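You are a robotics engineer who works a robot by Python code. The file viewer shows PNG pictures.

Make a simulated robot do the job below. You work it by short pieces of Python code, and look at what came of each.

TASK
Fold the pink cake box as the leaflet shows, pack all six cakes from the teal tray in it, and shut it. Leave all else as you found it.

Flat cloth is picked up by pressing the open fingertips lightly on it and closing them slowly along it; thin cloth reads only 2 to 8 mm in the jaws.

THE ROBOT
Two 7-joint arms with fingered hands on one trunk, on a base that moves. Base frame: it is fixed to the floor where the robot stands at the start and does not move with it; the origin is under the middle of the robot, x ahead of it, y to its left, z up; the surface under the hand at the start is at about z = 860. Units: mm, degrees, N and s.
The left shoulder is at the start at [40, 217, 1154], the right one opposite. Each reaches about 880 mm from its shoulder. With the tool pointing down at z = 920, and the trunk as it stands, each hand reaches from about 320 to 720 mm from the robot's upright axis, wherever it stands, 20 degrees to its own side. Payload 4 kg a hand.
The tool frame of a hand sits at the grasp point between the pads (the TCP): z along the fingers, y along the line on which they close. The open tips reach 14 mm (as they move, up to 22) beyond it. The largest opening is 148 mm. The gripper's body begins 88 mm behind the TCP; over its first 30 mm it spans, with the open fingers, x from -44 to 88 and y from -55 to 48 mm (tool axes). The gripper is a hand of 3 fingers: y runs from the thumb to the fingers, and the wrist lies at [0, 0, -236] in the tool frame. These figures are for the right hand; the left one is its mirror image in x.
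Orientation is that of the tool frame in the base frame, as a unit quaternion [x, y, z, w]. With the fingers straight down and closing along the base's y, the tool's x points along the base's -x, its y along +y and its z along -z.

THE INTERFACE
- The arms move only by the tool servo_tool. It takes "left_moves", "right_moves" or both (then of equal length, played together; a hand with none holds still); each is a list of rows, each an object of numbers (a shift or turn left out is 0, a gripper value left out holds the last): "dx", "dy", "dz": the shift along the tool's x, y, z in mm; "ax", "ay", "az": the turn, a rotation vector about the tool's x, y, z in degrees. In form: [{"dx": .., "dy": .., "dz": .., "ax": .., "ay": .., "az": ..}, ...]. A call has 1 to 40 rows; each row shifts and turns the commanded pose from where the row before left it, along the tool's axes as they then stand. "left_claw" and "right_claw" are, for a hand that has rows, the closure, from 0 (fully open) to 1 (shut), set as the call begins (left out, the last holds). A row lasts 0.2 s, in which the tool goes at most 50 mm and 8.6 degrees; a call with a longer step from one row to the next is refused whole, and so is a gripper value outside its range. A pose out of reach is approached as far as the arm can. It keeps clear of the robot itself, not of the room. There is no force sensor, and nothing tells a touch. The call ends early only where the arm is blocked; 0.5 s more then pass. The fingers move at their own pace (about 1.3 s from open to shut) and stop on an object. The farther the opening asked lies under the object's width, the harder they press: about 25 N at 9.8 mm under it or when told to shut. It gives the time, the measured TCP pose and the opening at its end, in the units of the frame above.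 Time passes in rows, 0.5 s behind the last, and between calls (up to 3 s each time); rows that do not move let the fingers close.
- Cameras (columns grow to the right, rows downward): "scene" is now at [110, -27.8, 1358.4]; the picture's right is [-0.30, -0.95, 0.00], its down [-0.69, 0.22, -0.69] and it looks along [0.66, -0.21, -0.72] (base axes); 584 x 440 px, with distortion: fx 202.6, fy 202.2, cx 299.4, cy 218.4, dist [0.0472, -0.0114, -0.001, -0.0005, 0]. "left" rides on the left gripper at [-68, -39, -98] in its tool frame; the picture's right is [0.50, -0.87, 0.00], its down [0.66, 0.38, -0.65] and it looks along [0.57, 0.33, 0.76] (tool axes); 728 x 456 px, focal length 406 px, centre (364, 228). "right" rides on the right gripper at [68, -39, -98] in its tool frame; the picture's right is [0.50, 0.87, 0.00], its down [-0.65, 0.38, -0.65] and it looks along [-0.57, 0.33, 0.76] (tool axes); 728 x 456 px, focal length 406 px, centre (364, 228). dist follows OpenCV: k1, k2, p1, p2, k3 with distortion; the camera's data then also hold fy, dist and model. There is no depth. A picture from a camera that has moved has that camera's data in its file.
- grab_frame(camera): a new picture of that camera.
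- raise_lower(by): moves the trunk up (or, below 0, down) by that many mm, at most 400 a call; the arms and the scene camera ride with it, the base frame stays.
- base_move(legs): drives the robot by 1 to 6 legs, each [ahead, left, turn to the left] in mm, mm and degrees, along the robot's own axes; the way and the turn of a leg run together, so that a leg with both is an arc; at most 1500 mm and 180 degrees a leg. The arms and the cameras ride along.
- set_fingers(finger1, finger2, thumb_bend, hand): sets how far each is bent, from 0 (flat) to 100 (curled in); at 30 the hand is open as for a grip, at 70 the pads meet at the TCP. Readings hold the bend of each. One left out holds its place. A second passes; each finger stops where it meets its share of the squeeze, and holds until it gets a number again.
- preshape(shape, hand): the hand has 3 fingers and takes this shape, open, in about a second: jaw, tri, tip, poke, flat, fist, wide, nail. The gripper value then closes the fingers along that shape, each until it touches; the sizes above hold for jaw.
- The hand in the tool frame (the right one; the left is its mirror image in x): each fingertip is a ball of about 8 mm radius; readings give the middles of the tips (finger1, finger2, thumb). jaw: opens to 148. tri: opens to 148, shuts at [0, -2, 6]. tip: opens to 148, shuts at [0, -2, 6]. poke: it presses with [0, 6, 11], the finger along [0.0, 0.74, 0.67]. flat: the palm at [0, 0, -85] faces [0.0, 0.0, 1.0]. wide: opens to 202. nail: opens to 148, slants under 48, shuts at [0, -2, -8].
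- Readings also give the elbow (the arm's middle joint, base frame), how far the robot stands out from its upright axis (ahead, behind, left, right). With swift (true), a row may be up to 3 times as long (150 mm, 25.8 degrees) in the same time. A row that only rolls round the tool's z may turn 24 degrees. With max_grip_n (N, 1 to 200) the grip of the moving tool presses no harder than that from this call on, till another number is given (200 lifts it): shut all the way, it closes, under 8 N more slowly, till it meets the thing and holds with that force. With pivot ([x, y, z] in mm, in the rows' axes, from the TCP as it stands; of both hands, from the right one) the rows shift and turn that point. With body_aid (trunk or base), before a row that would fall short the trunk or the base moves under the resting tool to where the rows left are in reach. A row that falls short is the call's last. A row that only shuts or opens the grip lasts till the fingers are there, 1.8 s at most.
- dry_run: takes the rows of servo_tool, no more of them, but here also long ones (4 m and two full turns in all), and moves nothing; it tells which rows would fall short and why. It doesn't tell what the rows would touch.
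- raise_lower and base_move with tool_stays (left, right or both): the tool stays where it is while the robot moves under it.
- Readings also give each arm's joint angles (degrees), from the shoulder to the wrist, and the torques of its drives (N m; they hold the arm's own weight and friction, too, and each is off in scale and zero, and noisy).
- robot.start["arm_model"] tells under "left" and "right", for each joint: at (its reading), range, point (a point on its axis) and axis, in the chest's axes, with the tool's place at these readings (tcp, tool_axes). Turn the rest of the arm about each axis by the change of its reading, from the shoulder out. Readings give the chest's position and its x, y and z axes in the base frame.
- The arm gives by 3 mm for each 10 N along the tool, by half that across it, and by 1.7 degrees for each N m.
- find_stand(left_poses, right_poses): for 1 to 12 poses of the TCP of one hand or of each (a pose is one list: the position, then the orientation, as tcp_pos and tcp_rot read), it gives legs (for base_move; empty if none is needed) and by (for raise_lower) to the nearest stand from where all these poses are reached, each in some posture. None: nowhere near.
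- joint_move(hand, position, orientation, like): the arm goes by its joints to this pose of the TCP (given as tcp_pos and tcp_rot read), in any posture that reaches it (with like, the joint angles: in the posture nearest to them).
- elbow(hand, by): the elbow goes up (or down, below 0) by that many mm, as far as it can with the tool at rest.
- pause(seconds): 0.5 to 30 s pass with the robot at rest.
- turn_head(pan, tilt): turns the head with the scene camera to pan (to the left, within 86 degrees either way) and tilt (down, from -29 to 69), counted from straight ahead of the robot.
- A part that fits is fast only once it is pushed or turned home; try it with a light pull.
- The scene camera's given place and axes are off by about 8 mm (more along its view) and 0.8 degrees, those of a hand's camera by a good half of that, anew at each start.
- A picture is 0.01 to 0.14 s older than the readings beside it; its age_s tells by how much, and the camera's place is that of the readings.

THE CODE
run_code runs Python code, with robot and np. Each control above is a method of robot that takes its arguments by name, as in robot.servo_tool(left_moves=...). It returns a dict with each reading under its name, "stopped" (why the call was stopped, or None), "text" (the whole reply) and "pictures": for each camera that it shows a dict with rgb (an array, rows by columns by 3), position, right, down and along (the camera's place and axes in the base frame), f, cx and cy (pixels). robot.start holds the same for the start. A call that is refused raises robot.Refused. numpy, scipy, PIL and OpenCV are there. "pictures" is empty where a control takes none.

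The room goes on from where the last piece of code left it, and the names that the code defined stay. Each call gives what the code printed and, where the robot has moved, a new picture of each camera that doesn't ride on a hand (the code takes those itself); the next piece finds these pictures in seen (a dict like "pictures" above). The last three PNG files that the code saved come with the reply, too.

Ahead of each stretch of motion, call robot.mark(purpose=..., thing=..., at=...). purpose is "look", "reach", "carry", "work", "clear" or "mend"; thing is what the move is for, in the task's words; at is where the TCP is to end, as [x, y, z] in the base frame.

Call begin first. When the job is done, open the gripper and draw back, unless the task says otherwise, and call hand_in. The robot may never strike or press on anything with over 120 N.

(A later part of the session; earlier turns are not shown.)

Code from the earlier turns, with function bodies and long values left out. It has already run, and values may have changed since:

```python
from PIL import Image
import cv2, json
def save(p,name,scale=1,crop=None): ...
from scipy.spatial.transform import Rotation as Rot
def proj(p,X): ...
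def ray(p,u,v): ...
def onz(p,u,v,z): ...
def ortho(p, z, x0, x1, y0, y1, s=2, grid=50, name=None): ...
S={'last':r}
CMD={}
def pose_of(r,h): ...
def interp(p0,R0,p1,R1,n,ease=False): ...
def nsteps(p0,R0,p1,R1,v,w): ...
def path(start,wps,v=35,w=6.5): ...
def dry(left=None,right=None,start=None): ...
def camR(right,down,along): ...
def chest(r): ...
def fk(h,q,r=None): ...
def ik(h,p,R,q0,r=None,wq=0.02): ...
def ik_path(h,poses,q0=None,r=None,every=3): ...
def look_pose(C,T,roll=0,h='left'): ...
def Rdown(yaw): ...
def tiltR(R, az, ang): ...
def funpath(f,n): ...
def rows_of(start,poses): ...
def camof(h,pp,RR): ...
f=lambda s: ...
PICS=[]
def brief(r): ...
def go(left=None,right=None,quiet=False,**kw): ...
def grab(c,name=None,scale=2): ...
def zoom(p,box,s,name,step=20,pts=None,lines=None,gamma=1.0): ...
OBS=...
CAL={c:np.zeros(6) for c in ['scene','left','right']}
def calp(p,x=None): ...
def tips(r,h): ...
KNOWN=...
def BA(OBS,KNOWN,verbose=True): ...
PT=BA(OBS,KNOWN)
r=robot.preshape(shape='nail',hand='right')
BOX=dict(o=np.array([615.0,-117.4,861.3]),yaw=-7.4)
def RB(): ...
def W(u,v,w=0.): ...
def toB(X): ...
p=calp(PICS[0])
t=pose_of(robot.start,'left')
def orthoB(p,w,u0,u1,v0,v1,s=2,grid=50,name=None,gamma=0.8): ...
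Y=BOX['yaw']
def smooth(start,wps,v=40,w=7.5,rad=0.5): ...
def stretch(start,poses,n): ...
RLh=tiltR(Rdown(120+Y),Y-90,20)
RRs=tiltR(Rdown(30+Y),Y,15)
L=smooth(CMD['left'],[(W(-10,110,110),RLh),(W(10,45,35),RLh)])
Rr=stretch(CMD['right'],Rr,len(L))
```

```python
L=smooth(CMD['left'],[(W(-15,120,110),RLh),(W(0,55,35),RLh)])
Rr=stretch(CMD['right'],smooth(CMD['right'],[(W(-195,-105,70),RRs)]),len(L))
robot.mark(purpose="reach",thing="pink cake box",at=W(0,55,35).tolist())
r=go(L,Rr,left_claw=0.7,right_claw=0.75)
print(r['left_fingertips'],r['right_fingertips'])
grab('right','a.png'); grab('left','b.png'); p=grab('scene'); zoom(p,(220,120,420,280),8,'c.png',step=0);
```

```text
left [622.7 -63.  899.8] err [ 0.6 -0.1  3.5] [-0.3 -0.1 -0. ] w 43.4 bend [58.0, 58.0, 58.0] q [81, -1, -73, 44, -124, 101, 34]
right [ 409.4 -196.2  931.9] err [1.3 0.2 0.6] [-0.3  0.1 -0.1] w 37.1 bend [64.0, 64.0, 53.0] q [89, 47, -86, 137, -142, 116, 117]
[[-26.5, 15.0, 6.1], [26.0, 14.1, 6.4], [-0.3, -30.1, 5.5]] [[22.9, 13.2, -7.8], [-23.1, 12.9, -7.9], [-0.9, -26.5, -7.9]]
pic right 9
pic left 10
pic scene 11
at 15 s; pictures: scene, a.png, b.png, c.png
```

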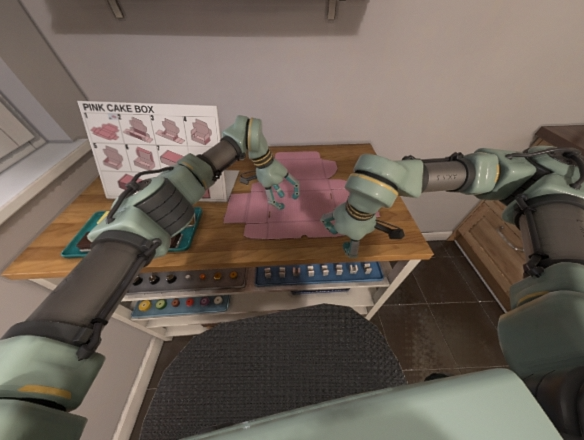

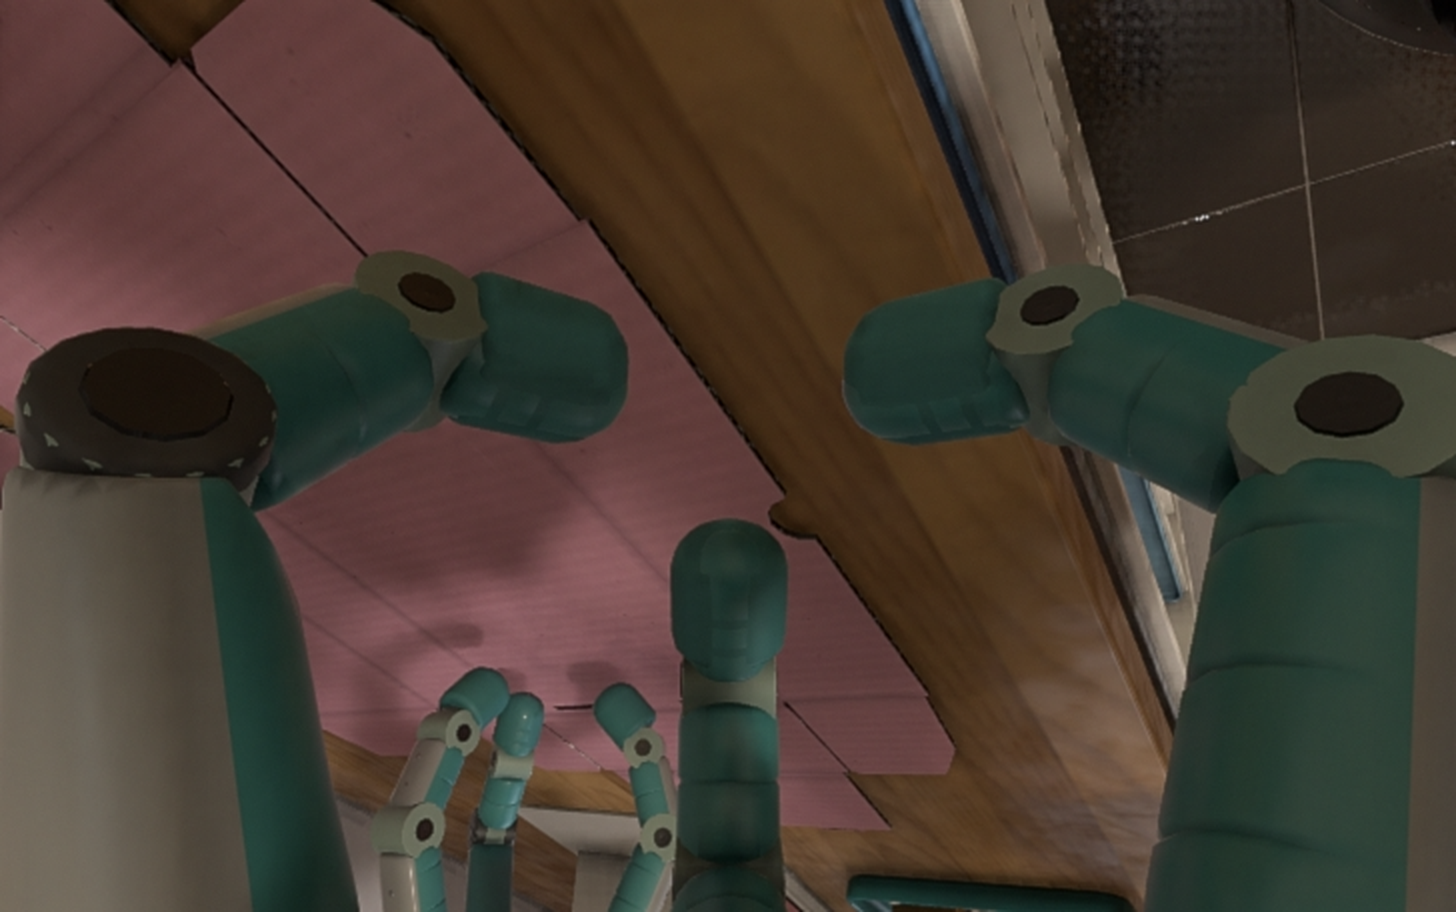

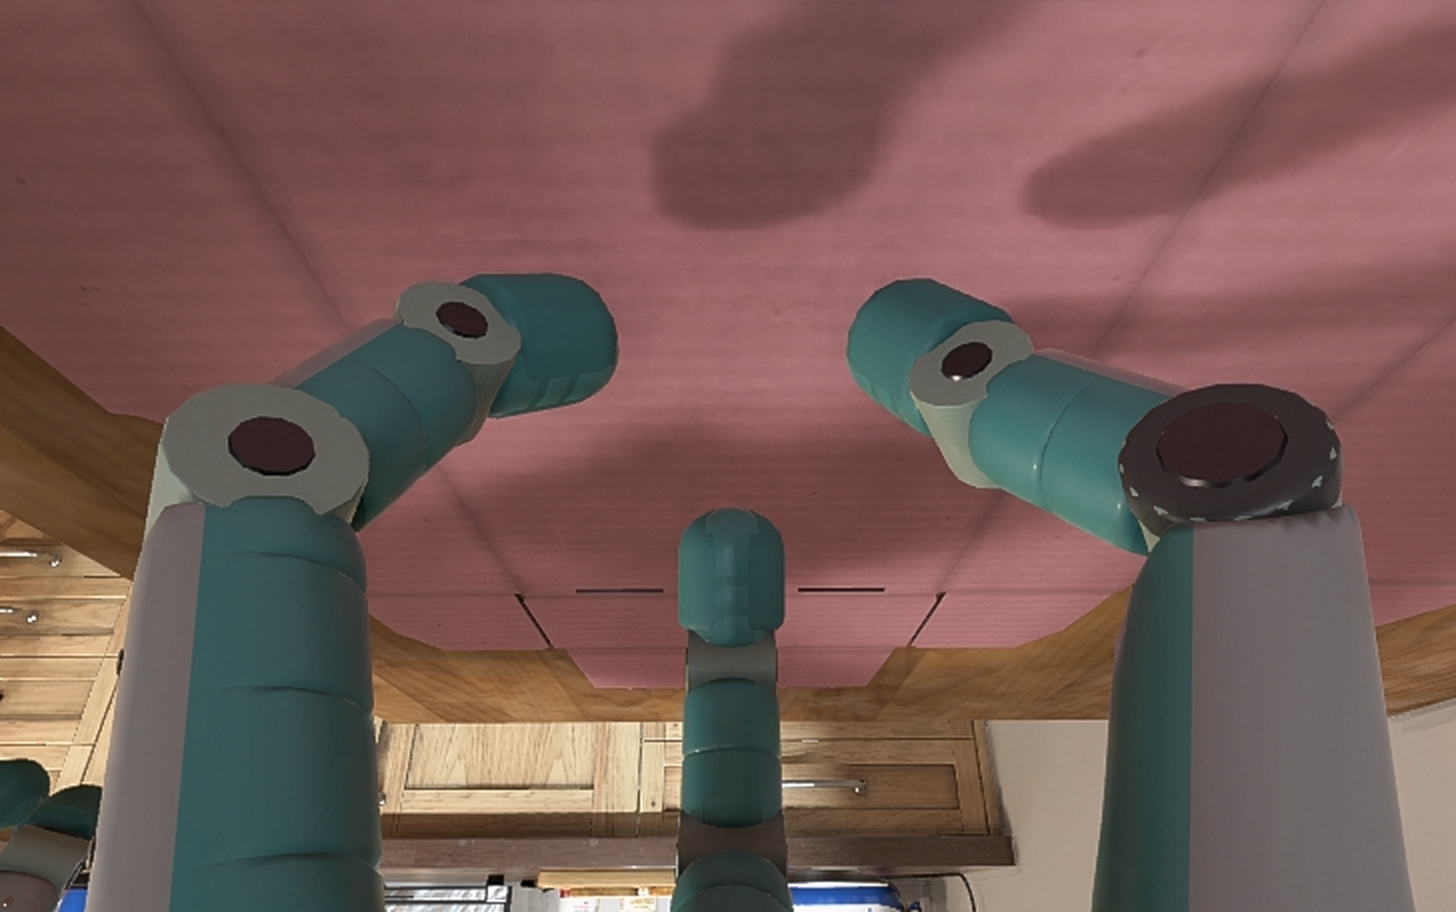

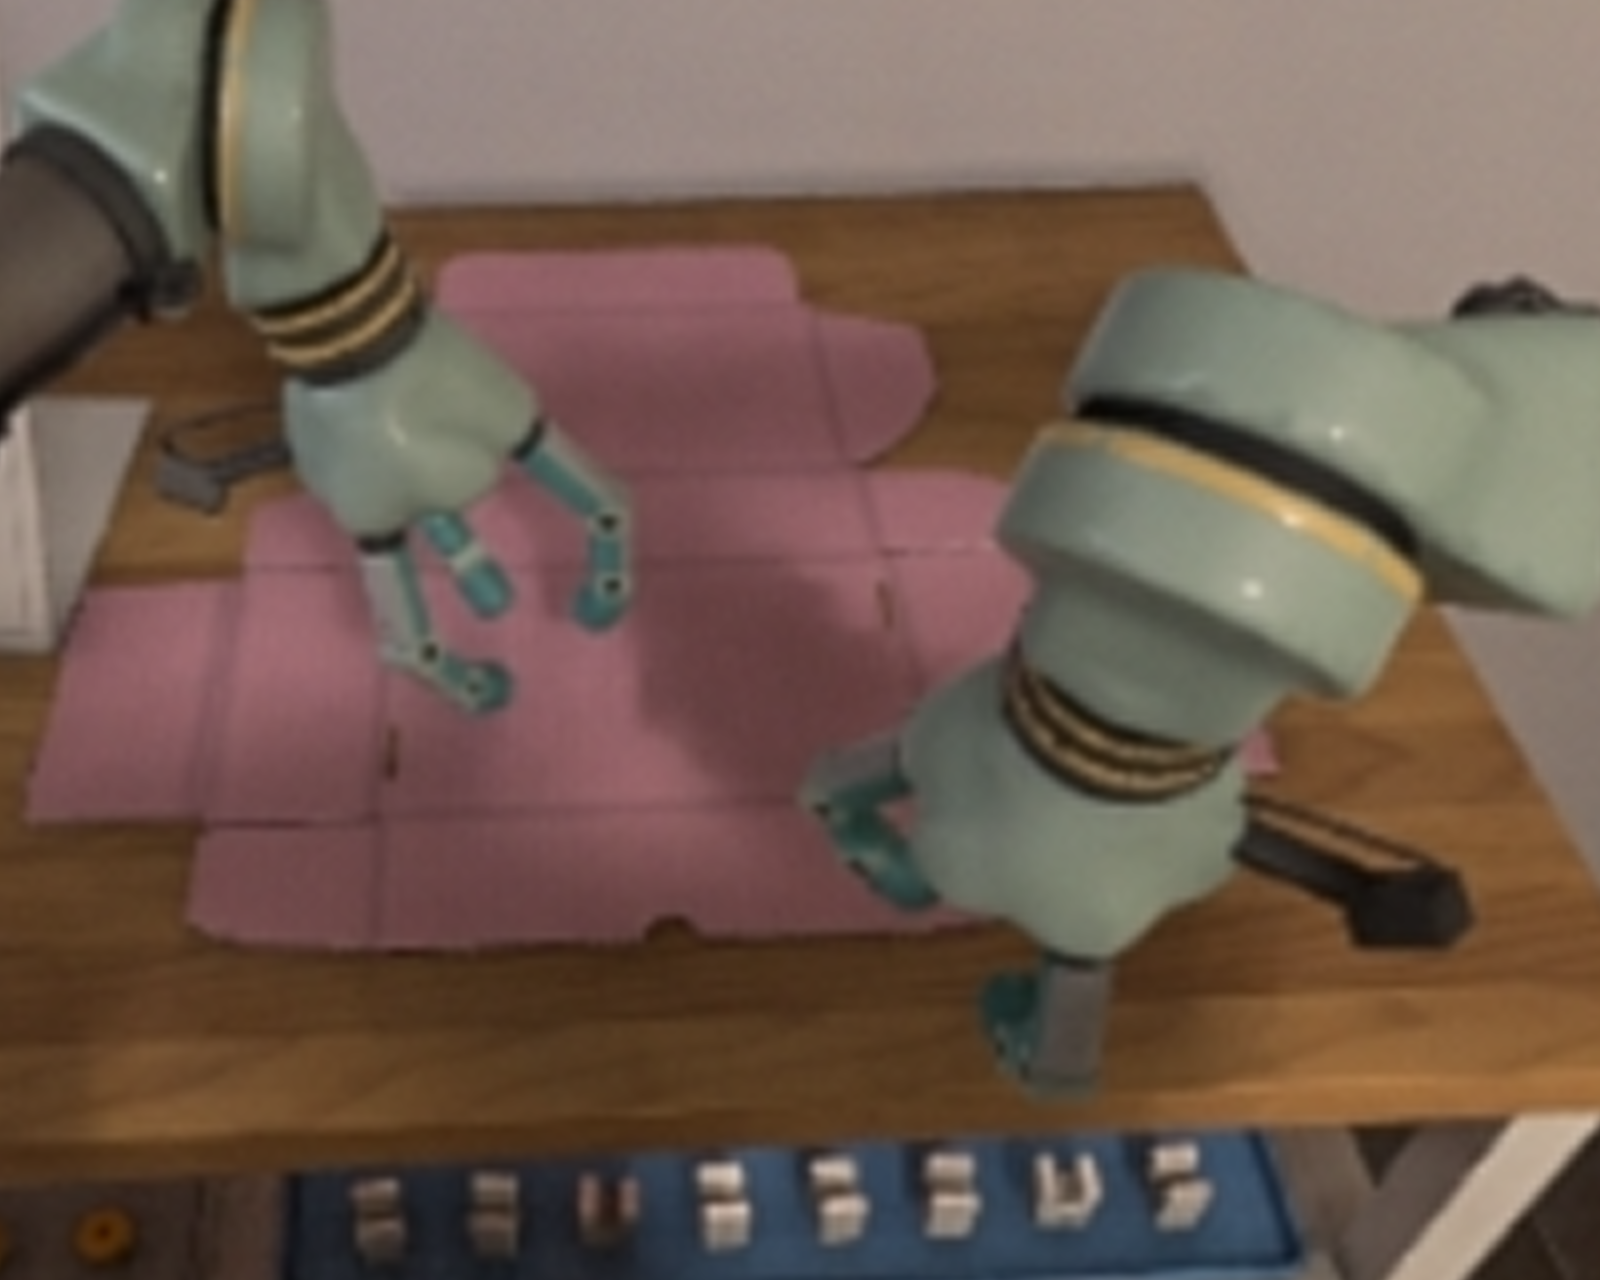

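```python
acc=np.mean([robot.grab_frame(camera='right')['pictures']['right']['rgb'].astype(float) for _ in range(6)],0)
PICS[9]['rgb']=acc.astype('u1')
r=S['last']
pr=calp(PICS[9])
tp=np.r_[proj(pr,tips(r,'right'))[0],proj(pr,tips(r,'left'))[0]]
print(tp)
zoom(PICS[9],(170,110,580,350),4,'a.png',pts=tp,gamma=0.6)
zoom(PICS[9],(180,320,360,456),9,'b.png',pts=tp,gamma=0.7)
pl=calp(PICS[10]); tp=np.r_[proj(pl,tips(r,'right'))[0],proj(pl,tips(r,'left'))[0]]; print(tp)
zoom(PICS[10],(170,110,580,350),4,'c.png',pts=tp,gamma=0.7);
```

```text
[[438.82285578 191.73608527]
 [355.47313726 285.3888222 ]
 [272.13266816 192.87047435]
 [304.3596123  356.64660887]
 [240.65063635 350.22037591]
 [259.55981824 358.99743846]]
[[  7.57725156 399.25427702]
 [ 38.04920924 413.78966394]
 [ 86.83119691 420.49444753]
 [281.89381493 171.09048786]
 [369.48546519 272.32346723]
 [453.81235421 172.32013697]]
at 15 s; pictures: a.png, b.png, c.png
```

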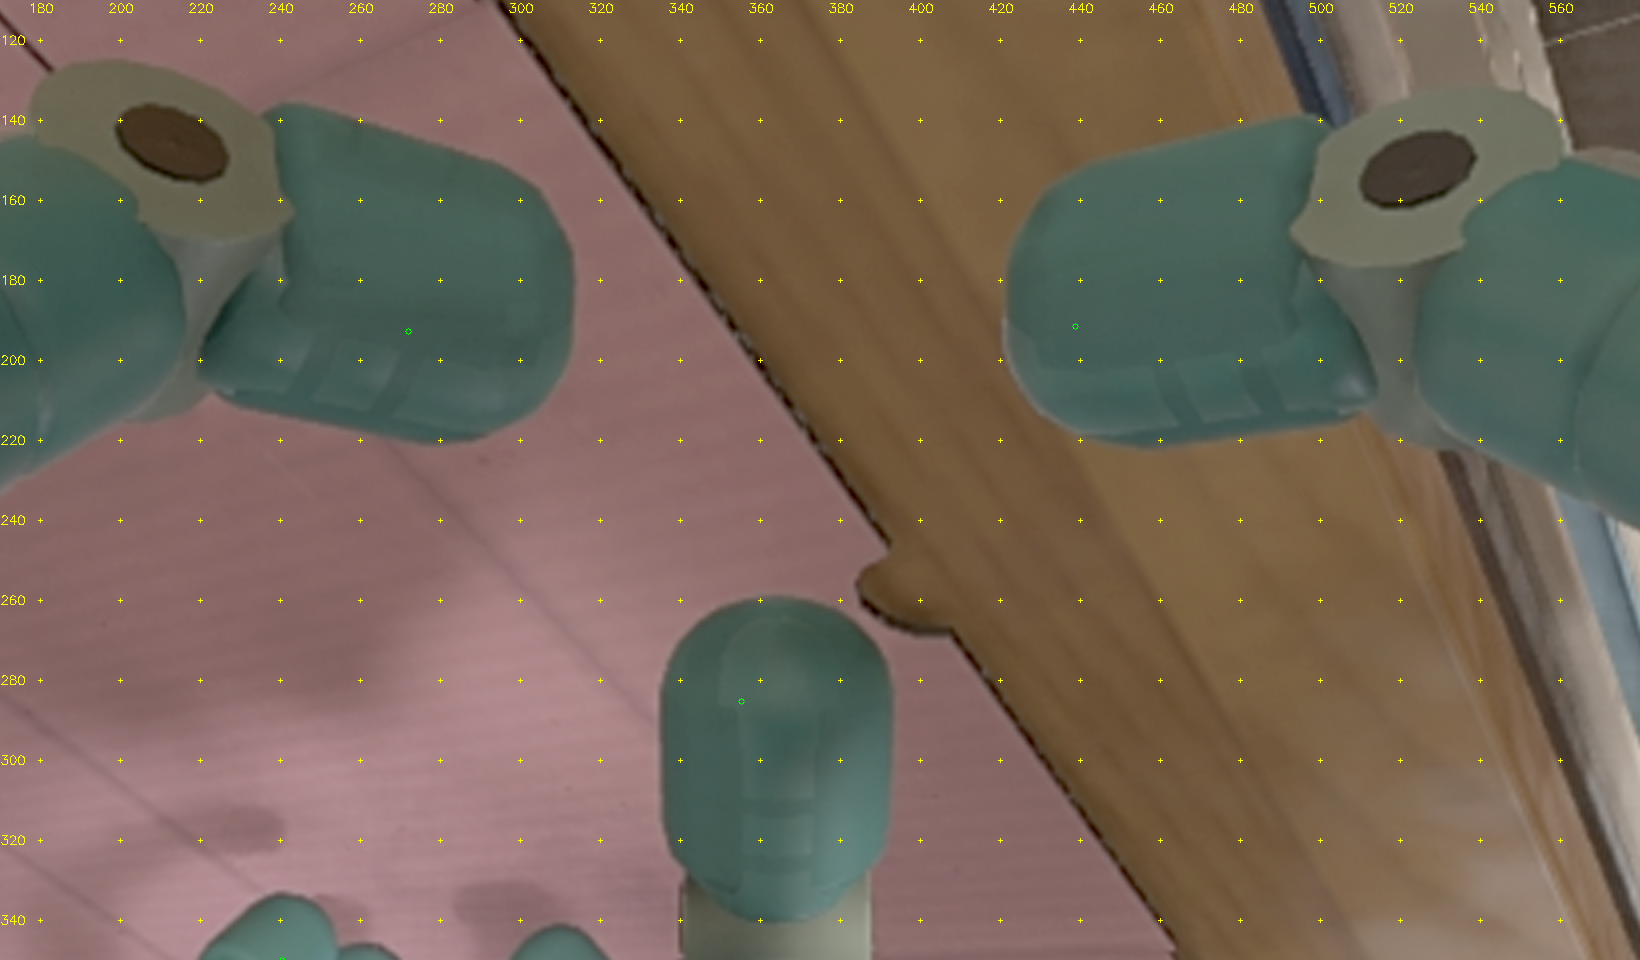

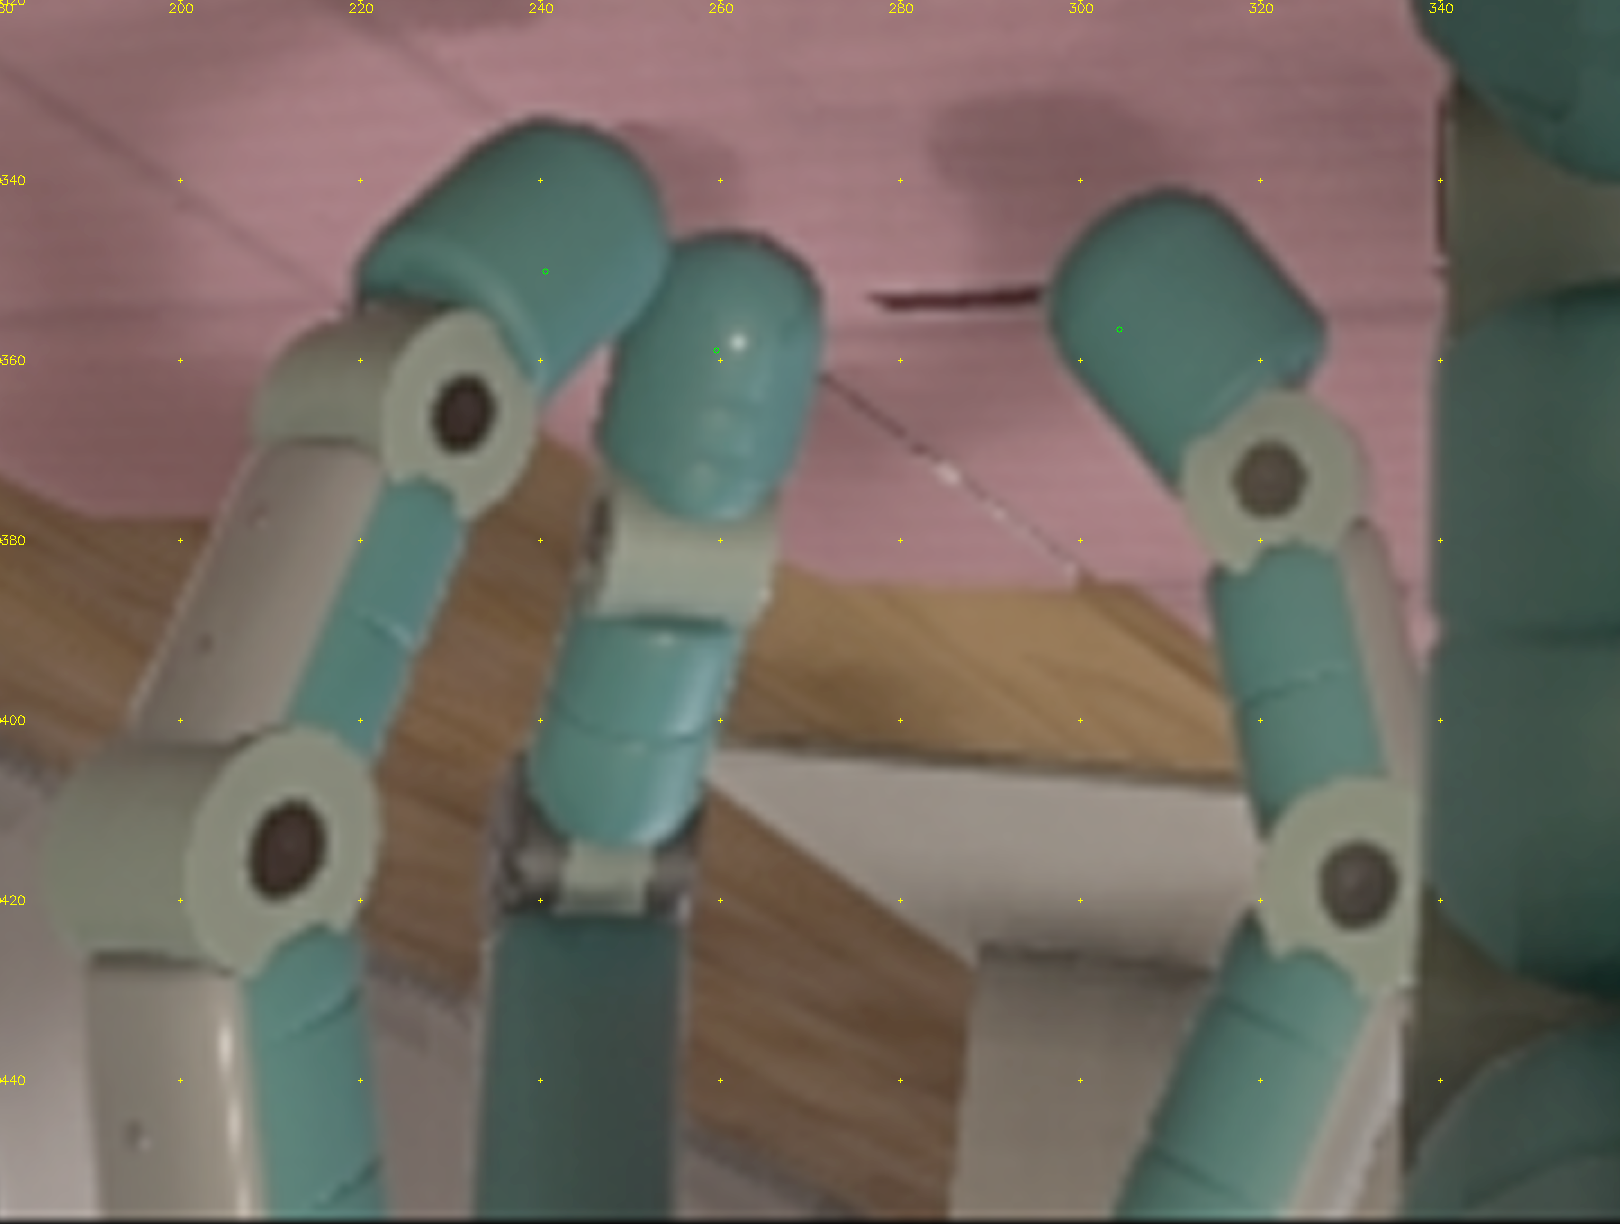

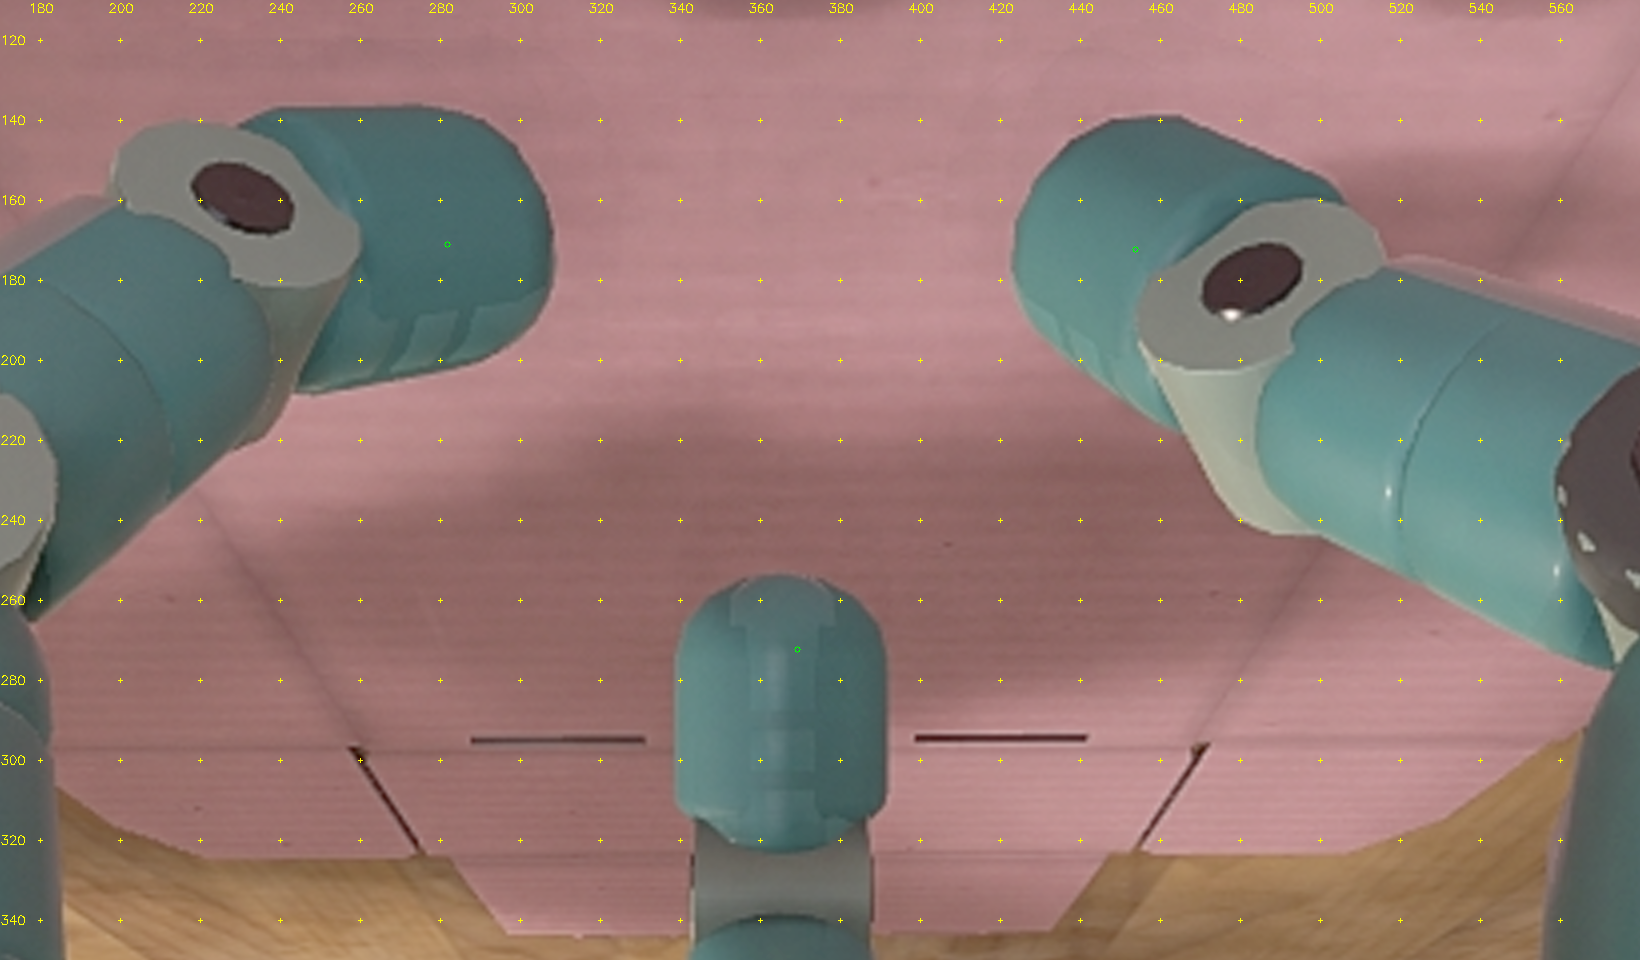

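```python
OBS[9]=dict(FWr=(292.8,109.8),nR=(392.3,247),nL=(407.7,267.7),FWl=(463.3,347.8),LFEb=(477,374),LFEa=(474,386),FL=(393,351.5),LIf=(444.5,414.3),sLFb=(276.7,353.3))
OBS[10]=dict(FR=(259,296.7),BR=(470,296),sRFf=(287.7,295),sRFb=(331,295),sRBf=(398.7,294.3),sRBb=(441.7,294.3),RIf=(297,343),RIb=(432,342.3),RFEa=(222,324.3),RBEa=(507,323))
tr,tl_=tips(r,'right'),tips(r,'left')
KNOWN+=[(9,tr[0],(454,184.5),3),(9,tr[1],(364,288),2),(9,tr[2],(280.5,184),3),(10,tl_[0],(277,168),3),(10,tl_[1],(365.2,280),2),(10,tl_[2],(455,170),3),
        (9,tl_[0],(310,353.5),1.5),(9,tl_[1],(241.5,345.5),1.5),(9,tl_[2],(260.5,356.5),1.5)]
PT=BA(OBS,KNOWN,verbose=False); print(CAL)
for n in PT: print(n,toB(PT[n]).round(1),end='; ')
print(); print(toB(tl_).round(1)); print(r['left_joint torques'])
```

```text
{'scene': array([ 6.26876745e+00, -5.68410188e+00, -9.36407257e+00,  2.72500913e-01,
        1.71464493e-02, -7.04352591e-03]), 'left': array([-1.49943716, -2.52615658, -5.90557743,  0.05260053,  0.22374449,
       -0.07614485]), 'right': array([-2.88292509, -0.14192802, -0.24429854, -0.60401952,  0.63051743,
       -0.61208035])}
BL [ 78.9 115.9   0.8]; BR [  78.6 -114.9    2.6]; FL [-77.8 115.6   1. ]; FR [ -76.2 -116.4    1.8]; FWl [-143.2  114.     0.9]; FWr [-144.1 -117.4    4.7]; LBEa [124.1 187.9   2.1]; LFEa [-126.5  185.5    0.9]; LFEb [-138.6  161.2    1. ]; LFEc [-84.  185.8   1.5]; LIb [ 68.6 257.3   1.1]; LIbi [ 72.  189.2   3. ]; LIf [-71.1 257.1   1.1]; LIfi [-74.2 186.6   1.8]; RBEa [ 127.9 -185.8    2.5]; RFEa [-124.  -187.9    2.4]; RIb [  72.6 -257.7    2.5]; RIf [ -67.6 -258.4    2.6]; cardbr [ 23.5 265.7   6. ]; lidFL [291.5 106.6   1.5]; lidL [145.  108.5   2.4]; lidR [ 149.8 -106.2    0.4]; nL [-142.9    8.8    1. ]; nR [-142.9  -13.1    1.3]; sLBb [ 55.8 111.2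   1.5]; sLBf [ 24.3 111.    2.3]; sLFb [-24.4 110.6   1.9]; sLFf [-56.1 110.5   1.7]; sRBb [  57.  -111.7    2.3]; sRBf [  26.2 -111.6    2.4]; sRFb [ -23.3 -112.2    2.3]; sRFf [ -54.3 -112.5    2.2]; tabBR [ 421.6 -361.2   -1.4]; 
[[-25.6  67.3  27.4]
 [  1.4  25.   42.7]
 [ 26.6  67.4  28.1]]
[15.58, -0.47, 4.74, 1.53, 0.06, 0.14, 0.05]
at 15 s; pictures: none, as the robot has not moved
```

```python
def shift(h,du=0,dv=0,dw=0,n=None,v=12):
    p,R=CMD[h]; p1=p+RB().apply([du,dv,dw]); n=n or max(1,int(np.ceil(np.linalg.norm(p1-p)/v)))
    return interp(p,R,p1,R,n,ease=True)
def tipsB(h): return toB(tips(S['last'],h)).round(1)
def jac(h,r):
    q=np.array(r[h+'_joint angles'],float); p0_,R0_,_=fk(h,q,r); J=[]
    for i in range(7):
        dq=q.copy(); dq[i]+=0.01; p1_,R1_,_=fk(h,dq,r)
        J.append(np.r_[(p1_-p0_)/1000,(R1_*R0_.inv()).as_rotvec()]/np.radians(0.01))
    return np.array(J).T
robot.mark(purpose="reach",thing="pink cake box",at=W(0,55,18).tolist())
r=go(left=shift('left',dw=-20,n=4))
print(tipsB('left'),r['left_fingertips'],r['left_joint torques'])
```

```text
left [622.4 -63.1 882.8] err [ 0.3 -0.2  6.5] [-0.2 -0.6  0.1] w 44.4 bend [58.0, 58.0, 58.0] q [80, -1, -73, 44, -124, 99, 34]
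right [ 408.8 -195.3  933.4] err [0.7 1.1 2.1] [-0.4  0.   0. ] w 37.1 bend [64.0, 64.0, 53.0] q [89, 47, -86, 137, -142, 116, 117]
[[-25.8  67.2  10.2]
 [  1.2  24.8  25.7]
 [ 25.3  66.8  11.8]] [[-26.5, 15.0, 6.1], [26.0, 14.1, 6.4], [-0.2, -28.9, 5.3]] [13.27, -1.41, 2.57, 0.95, -0.12, 0.11, -0.01]
at 16 s; pictures: scene
```

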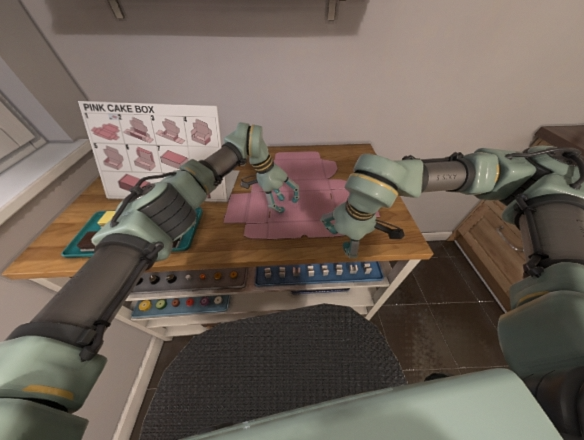

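```python
robot.mark(purpose="work",thing="pink cake box",at=W(-50,15,20).tolist())
r=go(left=shift('left',du=-50,dv=-40,n=7))
print(tipsB('left'),r['left_joint torques'],r['chest position'],r['chest axes'])
grab('right','a.png'); grab('left','b.png'); p=grab('scene'); orthoB(p,2,-260,420,-380,380,1.8,50,'c.png');
```

```text
left [569.2 -94.8 883.6] err [1.9 1.3 7.3] [-0.1 -0.9  0.2] w 44.7 bend [58.0, 58.0, 58.0] q [76, 2, -71, 63, -130, 100, 49]
right [ 407.5 -195.6  933.4] err [-0.6  0.8  2.1] [-0.4  0.1 -0.1] w 37.1 bend [64.0, 64.0, 53.0] q [88, 47, -86, 137, -143, 116, 117]
[[-74.4  28.8  10.9]
 [-47.5 -13.5  26.4]
 [-21.8  28.8  12.1]] [10.44, -1.53, 3.2, 2.13, 0.86, 0.65, 0.13] [5.1, -0.5, 1155.3] [[1.0, 0.0001, -0.0043], [-0.0001, 1.0, 0.0009], [0.0044, -0.0009, 1.0]]
pic right 12
pic left 13
pic scene 14
at 18 s; pictures: scene, a.png, b.png, c.png
```

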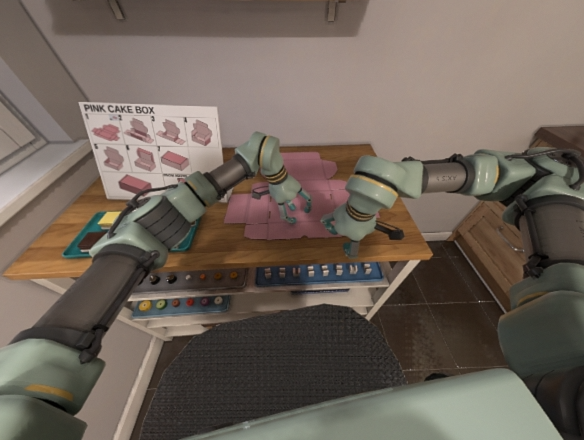

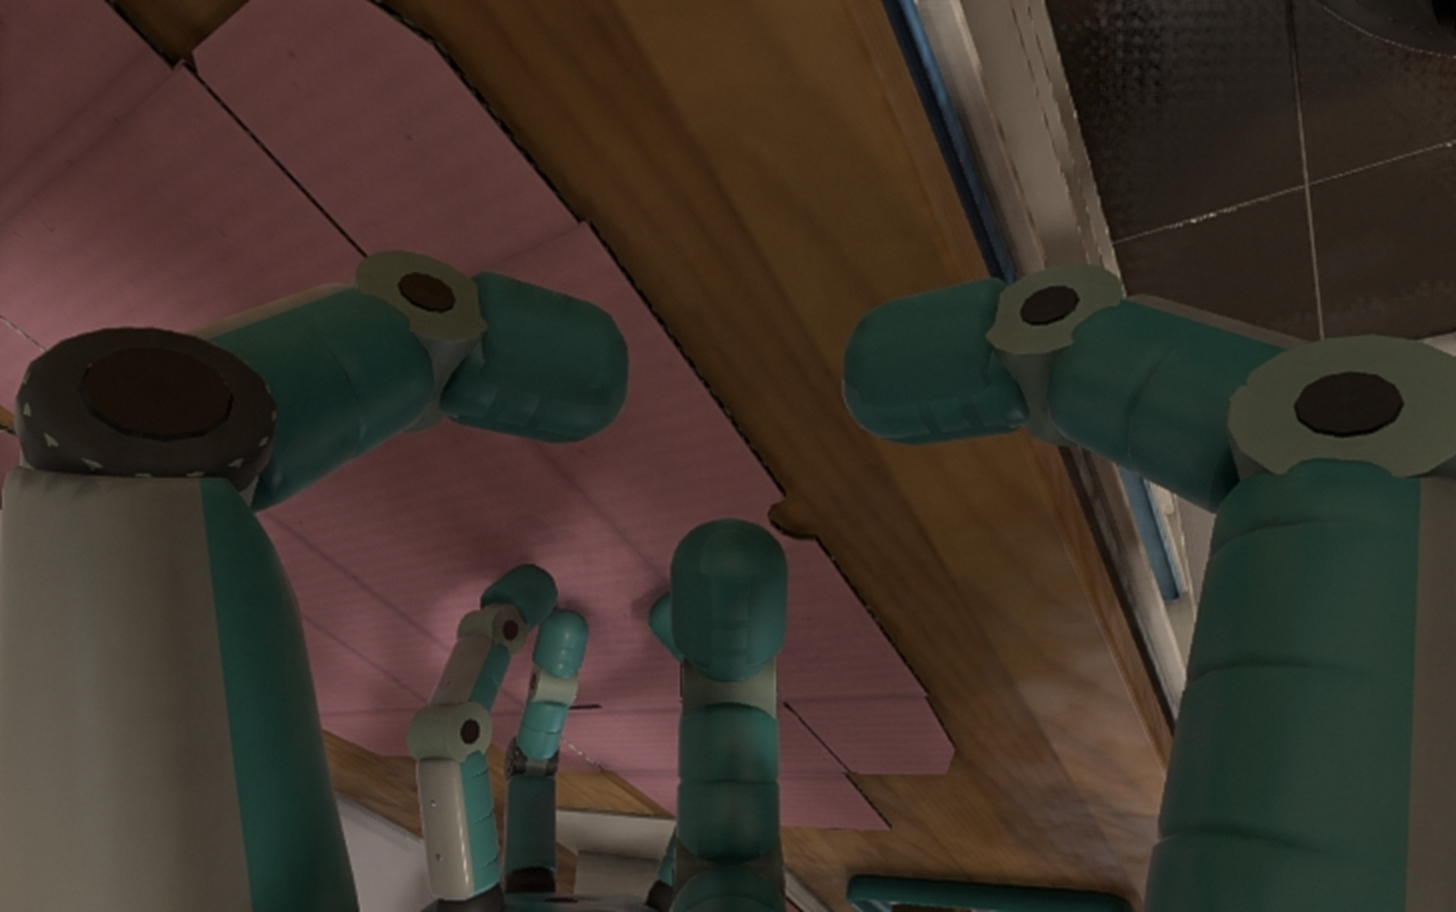

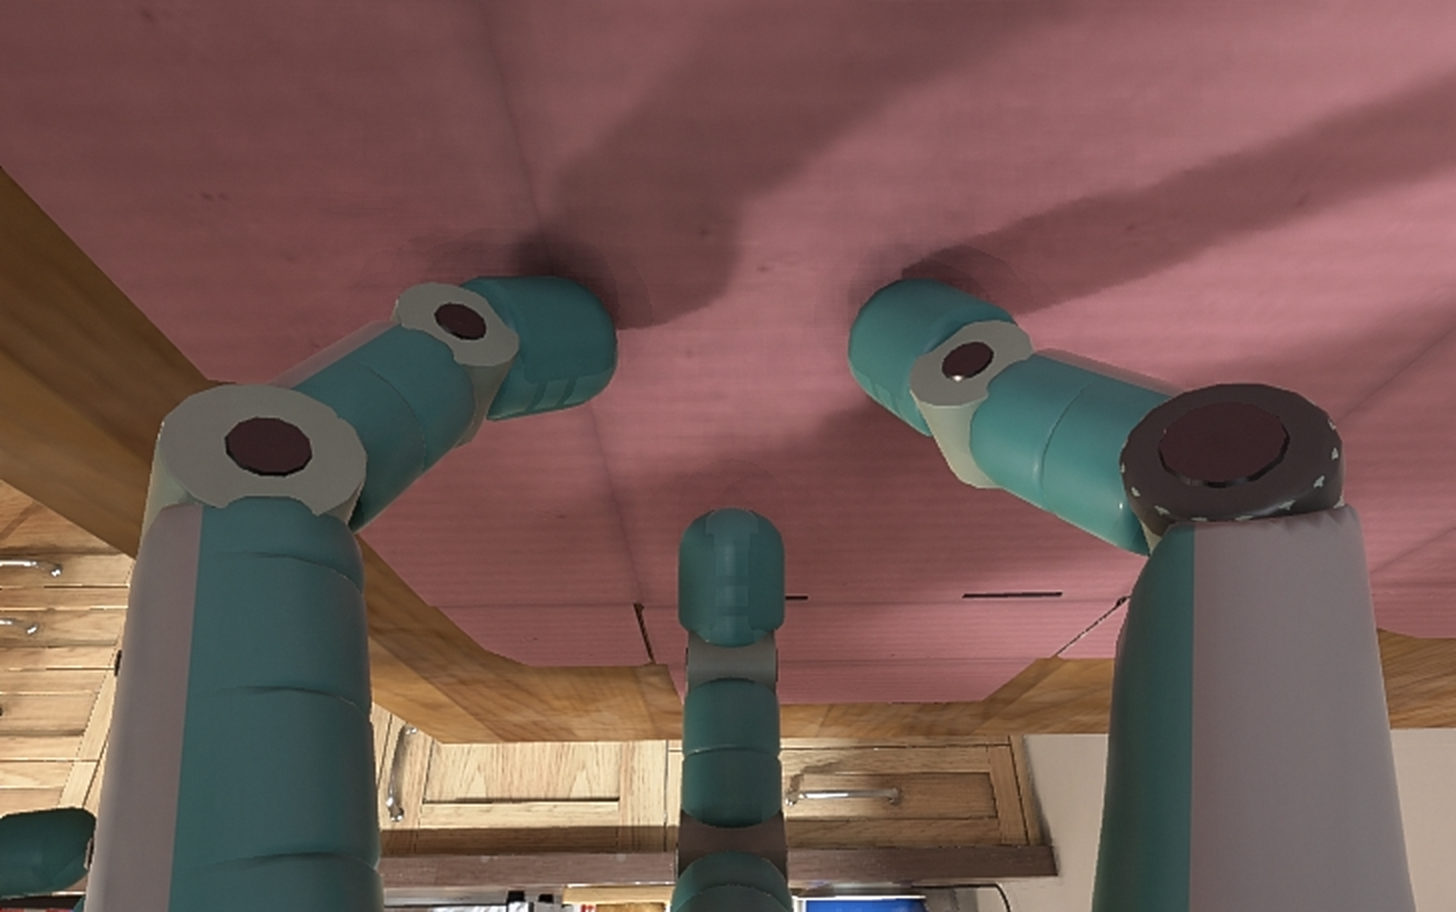

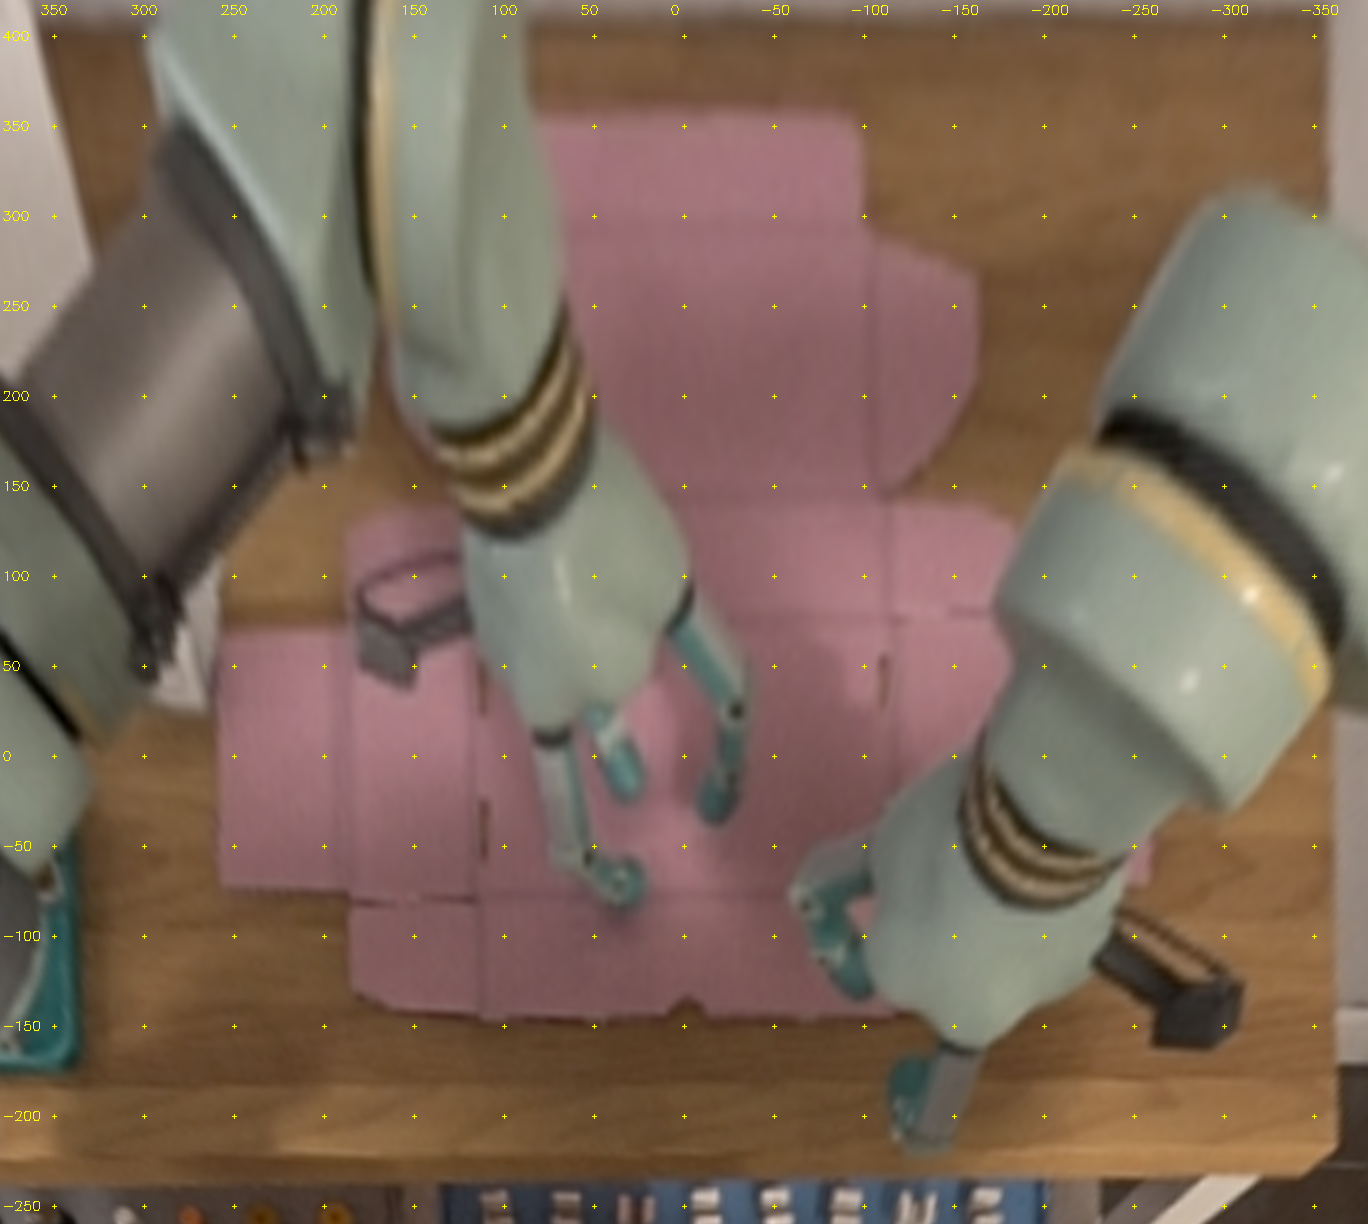

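```python
def errs(h): 
    p,R=pose_of(S['last'],h); return p-CMD[h][0]
def tcp_for(h,i,Xtip,R,tip=None):
    t=np.array(S['last'][h+'_fingertips'][i] if tip is None else tip); return np.array(Xtip)-R.apply(t)
ER={'left':np.array([0.4,0,3.5]),'right':np.array([0.3,0.5,2.0])}
pL=CMD['left'][0]; tgt=W(8,52,0); tgt[2]=pL[2]-0.5
L=smooth(CMD['left'],[(pL+[3,3,14],RLh,10),(tgt+[-3,-3,14],RLh,25),(tgt,RLh,7)])
RRs=tiltR(Rdown(30+Y),Y,8)
pR=tcp_for('right',0,W(-166,-70,17),RRs)-ER['right']
Rr=smooth(CMD['right'],[(pR+[0,0,18],RRs,20),(pR,RRs,8)])
robot.mark(purpose="reach",thing="pink cake box front wall",at=pR.tolist())
r=go(L,stretch(CMD['right'],Rr,len(L)))
print(tipsB('left'),tipsB('right'),r['right_joint torques'],r['chest position'])
t0=np.array(r['right_joint torques'])
r=go(right=shift('right',dw=-9,n=3))
print(tipsB('left'),tipsB('right'),r['right_fingertips'],r['right_joint torques'],r['chest position'])
grab('right','a.png'); grab('left','b.png');
```

```text
left [630.8 -66.9 881.6] err [ 1.2 -0.   5.8] [-0.3 -0.2 -0. ] w 44.8 bend [58.0, 58.0, 58.0] q [80, -4, -72, 37, -124, 99, 30]
right [ 466.9 -169.1  873.4] err [-1.2  0.3  1.1] [-0.1 -0.  -0.1] w 37.1 bend [64.0, 64.0, 53.0] q [81, 40, -88, 117, -140, 109, 109]
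[[-17.   62.8  10.5]
 [  9.9  22.2  24.6]
 [ 34.   63.6  11.7]] [[-167.5  -70.3   16.1]
 [-127.9  -47.6   21.8]
 [-127.4  -92.8   21.9]] [18.22, 0.71, 7.64, 1.21, -0.17, -0.17, 0.07] [5.0, -1.6, 1153.7]
left [628.8 -67.4 883.7] err [-0.8 -0.5  7.9] [-0.3 -0.4 -0. ] w 43.3 bend [59.0, 58.0, 59.0] q [80, -4, -72, 37, -124, 99, 30]
right [ 466.8 -169.7  863.6] err [-1.3 -0.3  0.3] [ 0.  0. -0.] w 37.1 bend [64.0, 64.0, 53.0] q [80, 40, -88, 116, -141, 108, 109]
[[-16.8  63.   11.6]
 [  8.   21.4  26.6]
 [ 32.4  63.4  11.5]] [[-167.5  -71.     6.4]
 [-127.9  -48.2   12. ]
 [-127.5  -93.5   12.1]] [[22.9, 13.2, -7.8], [-23.1, 12.9, -7.9], [-0.9, -26.5, -7.9]] [18.69, 0.91, 7.14, 0.88, -0.28, -0.12, 0.1] [4.6, -1.6, 1153.7]
pic right 15
pic left 16
at 22 s; pictures: scene, a.png, b.png
```

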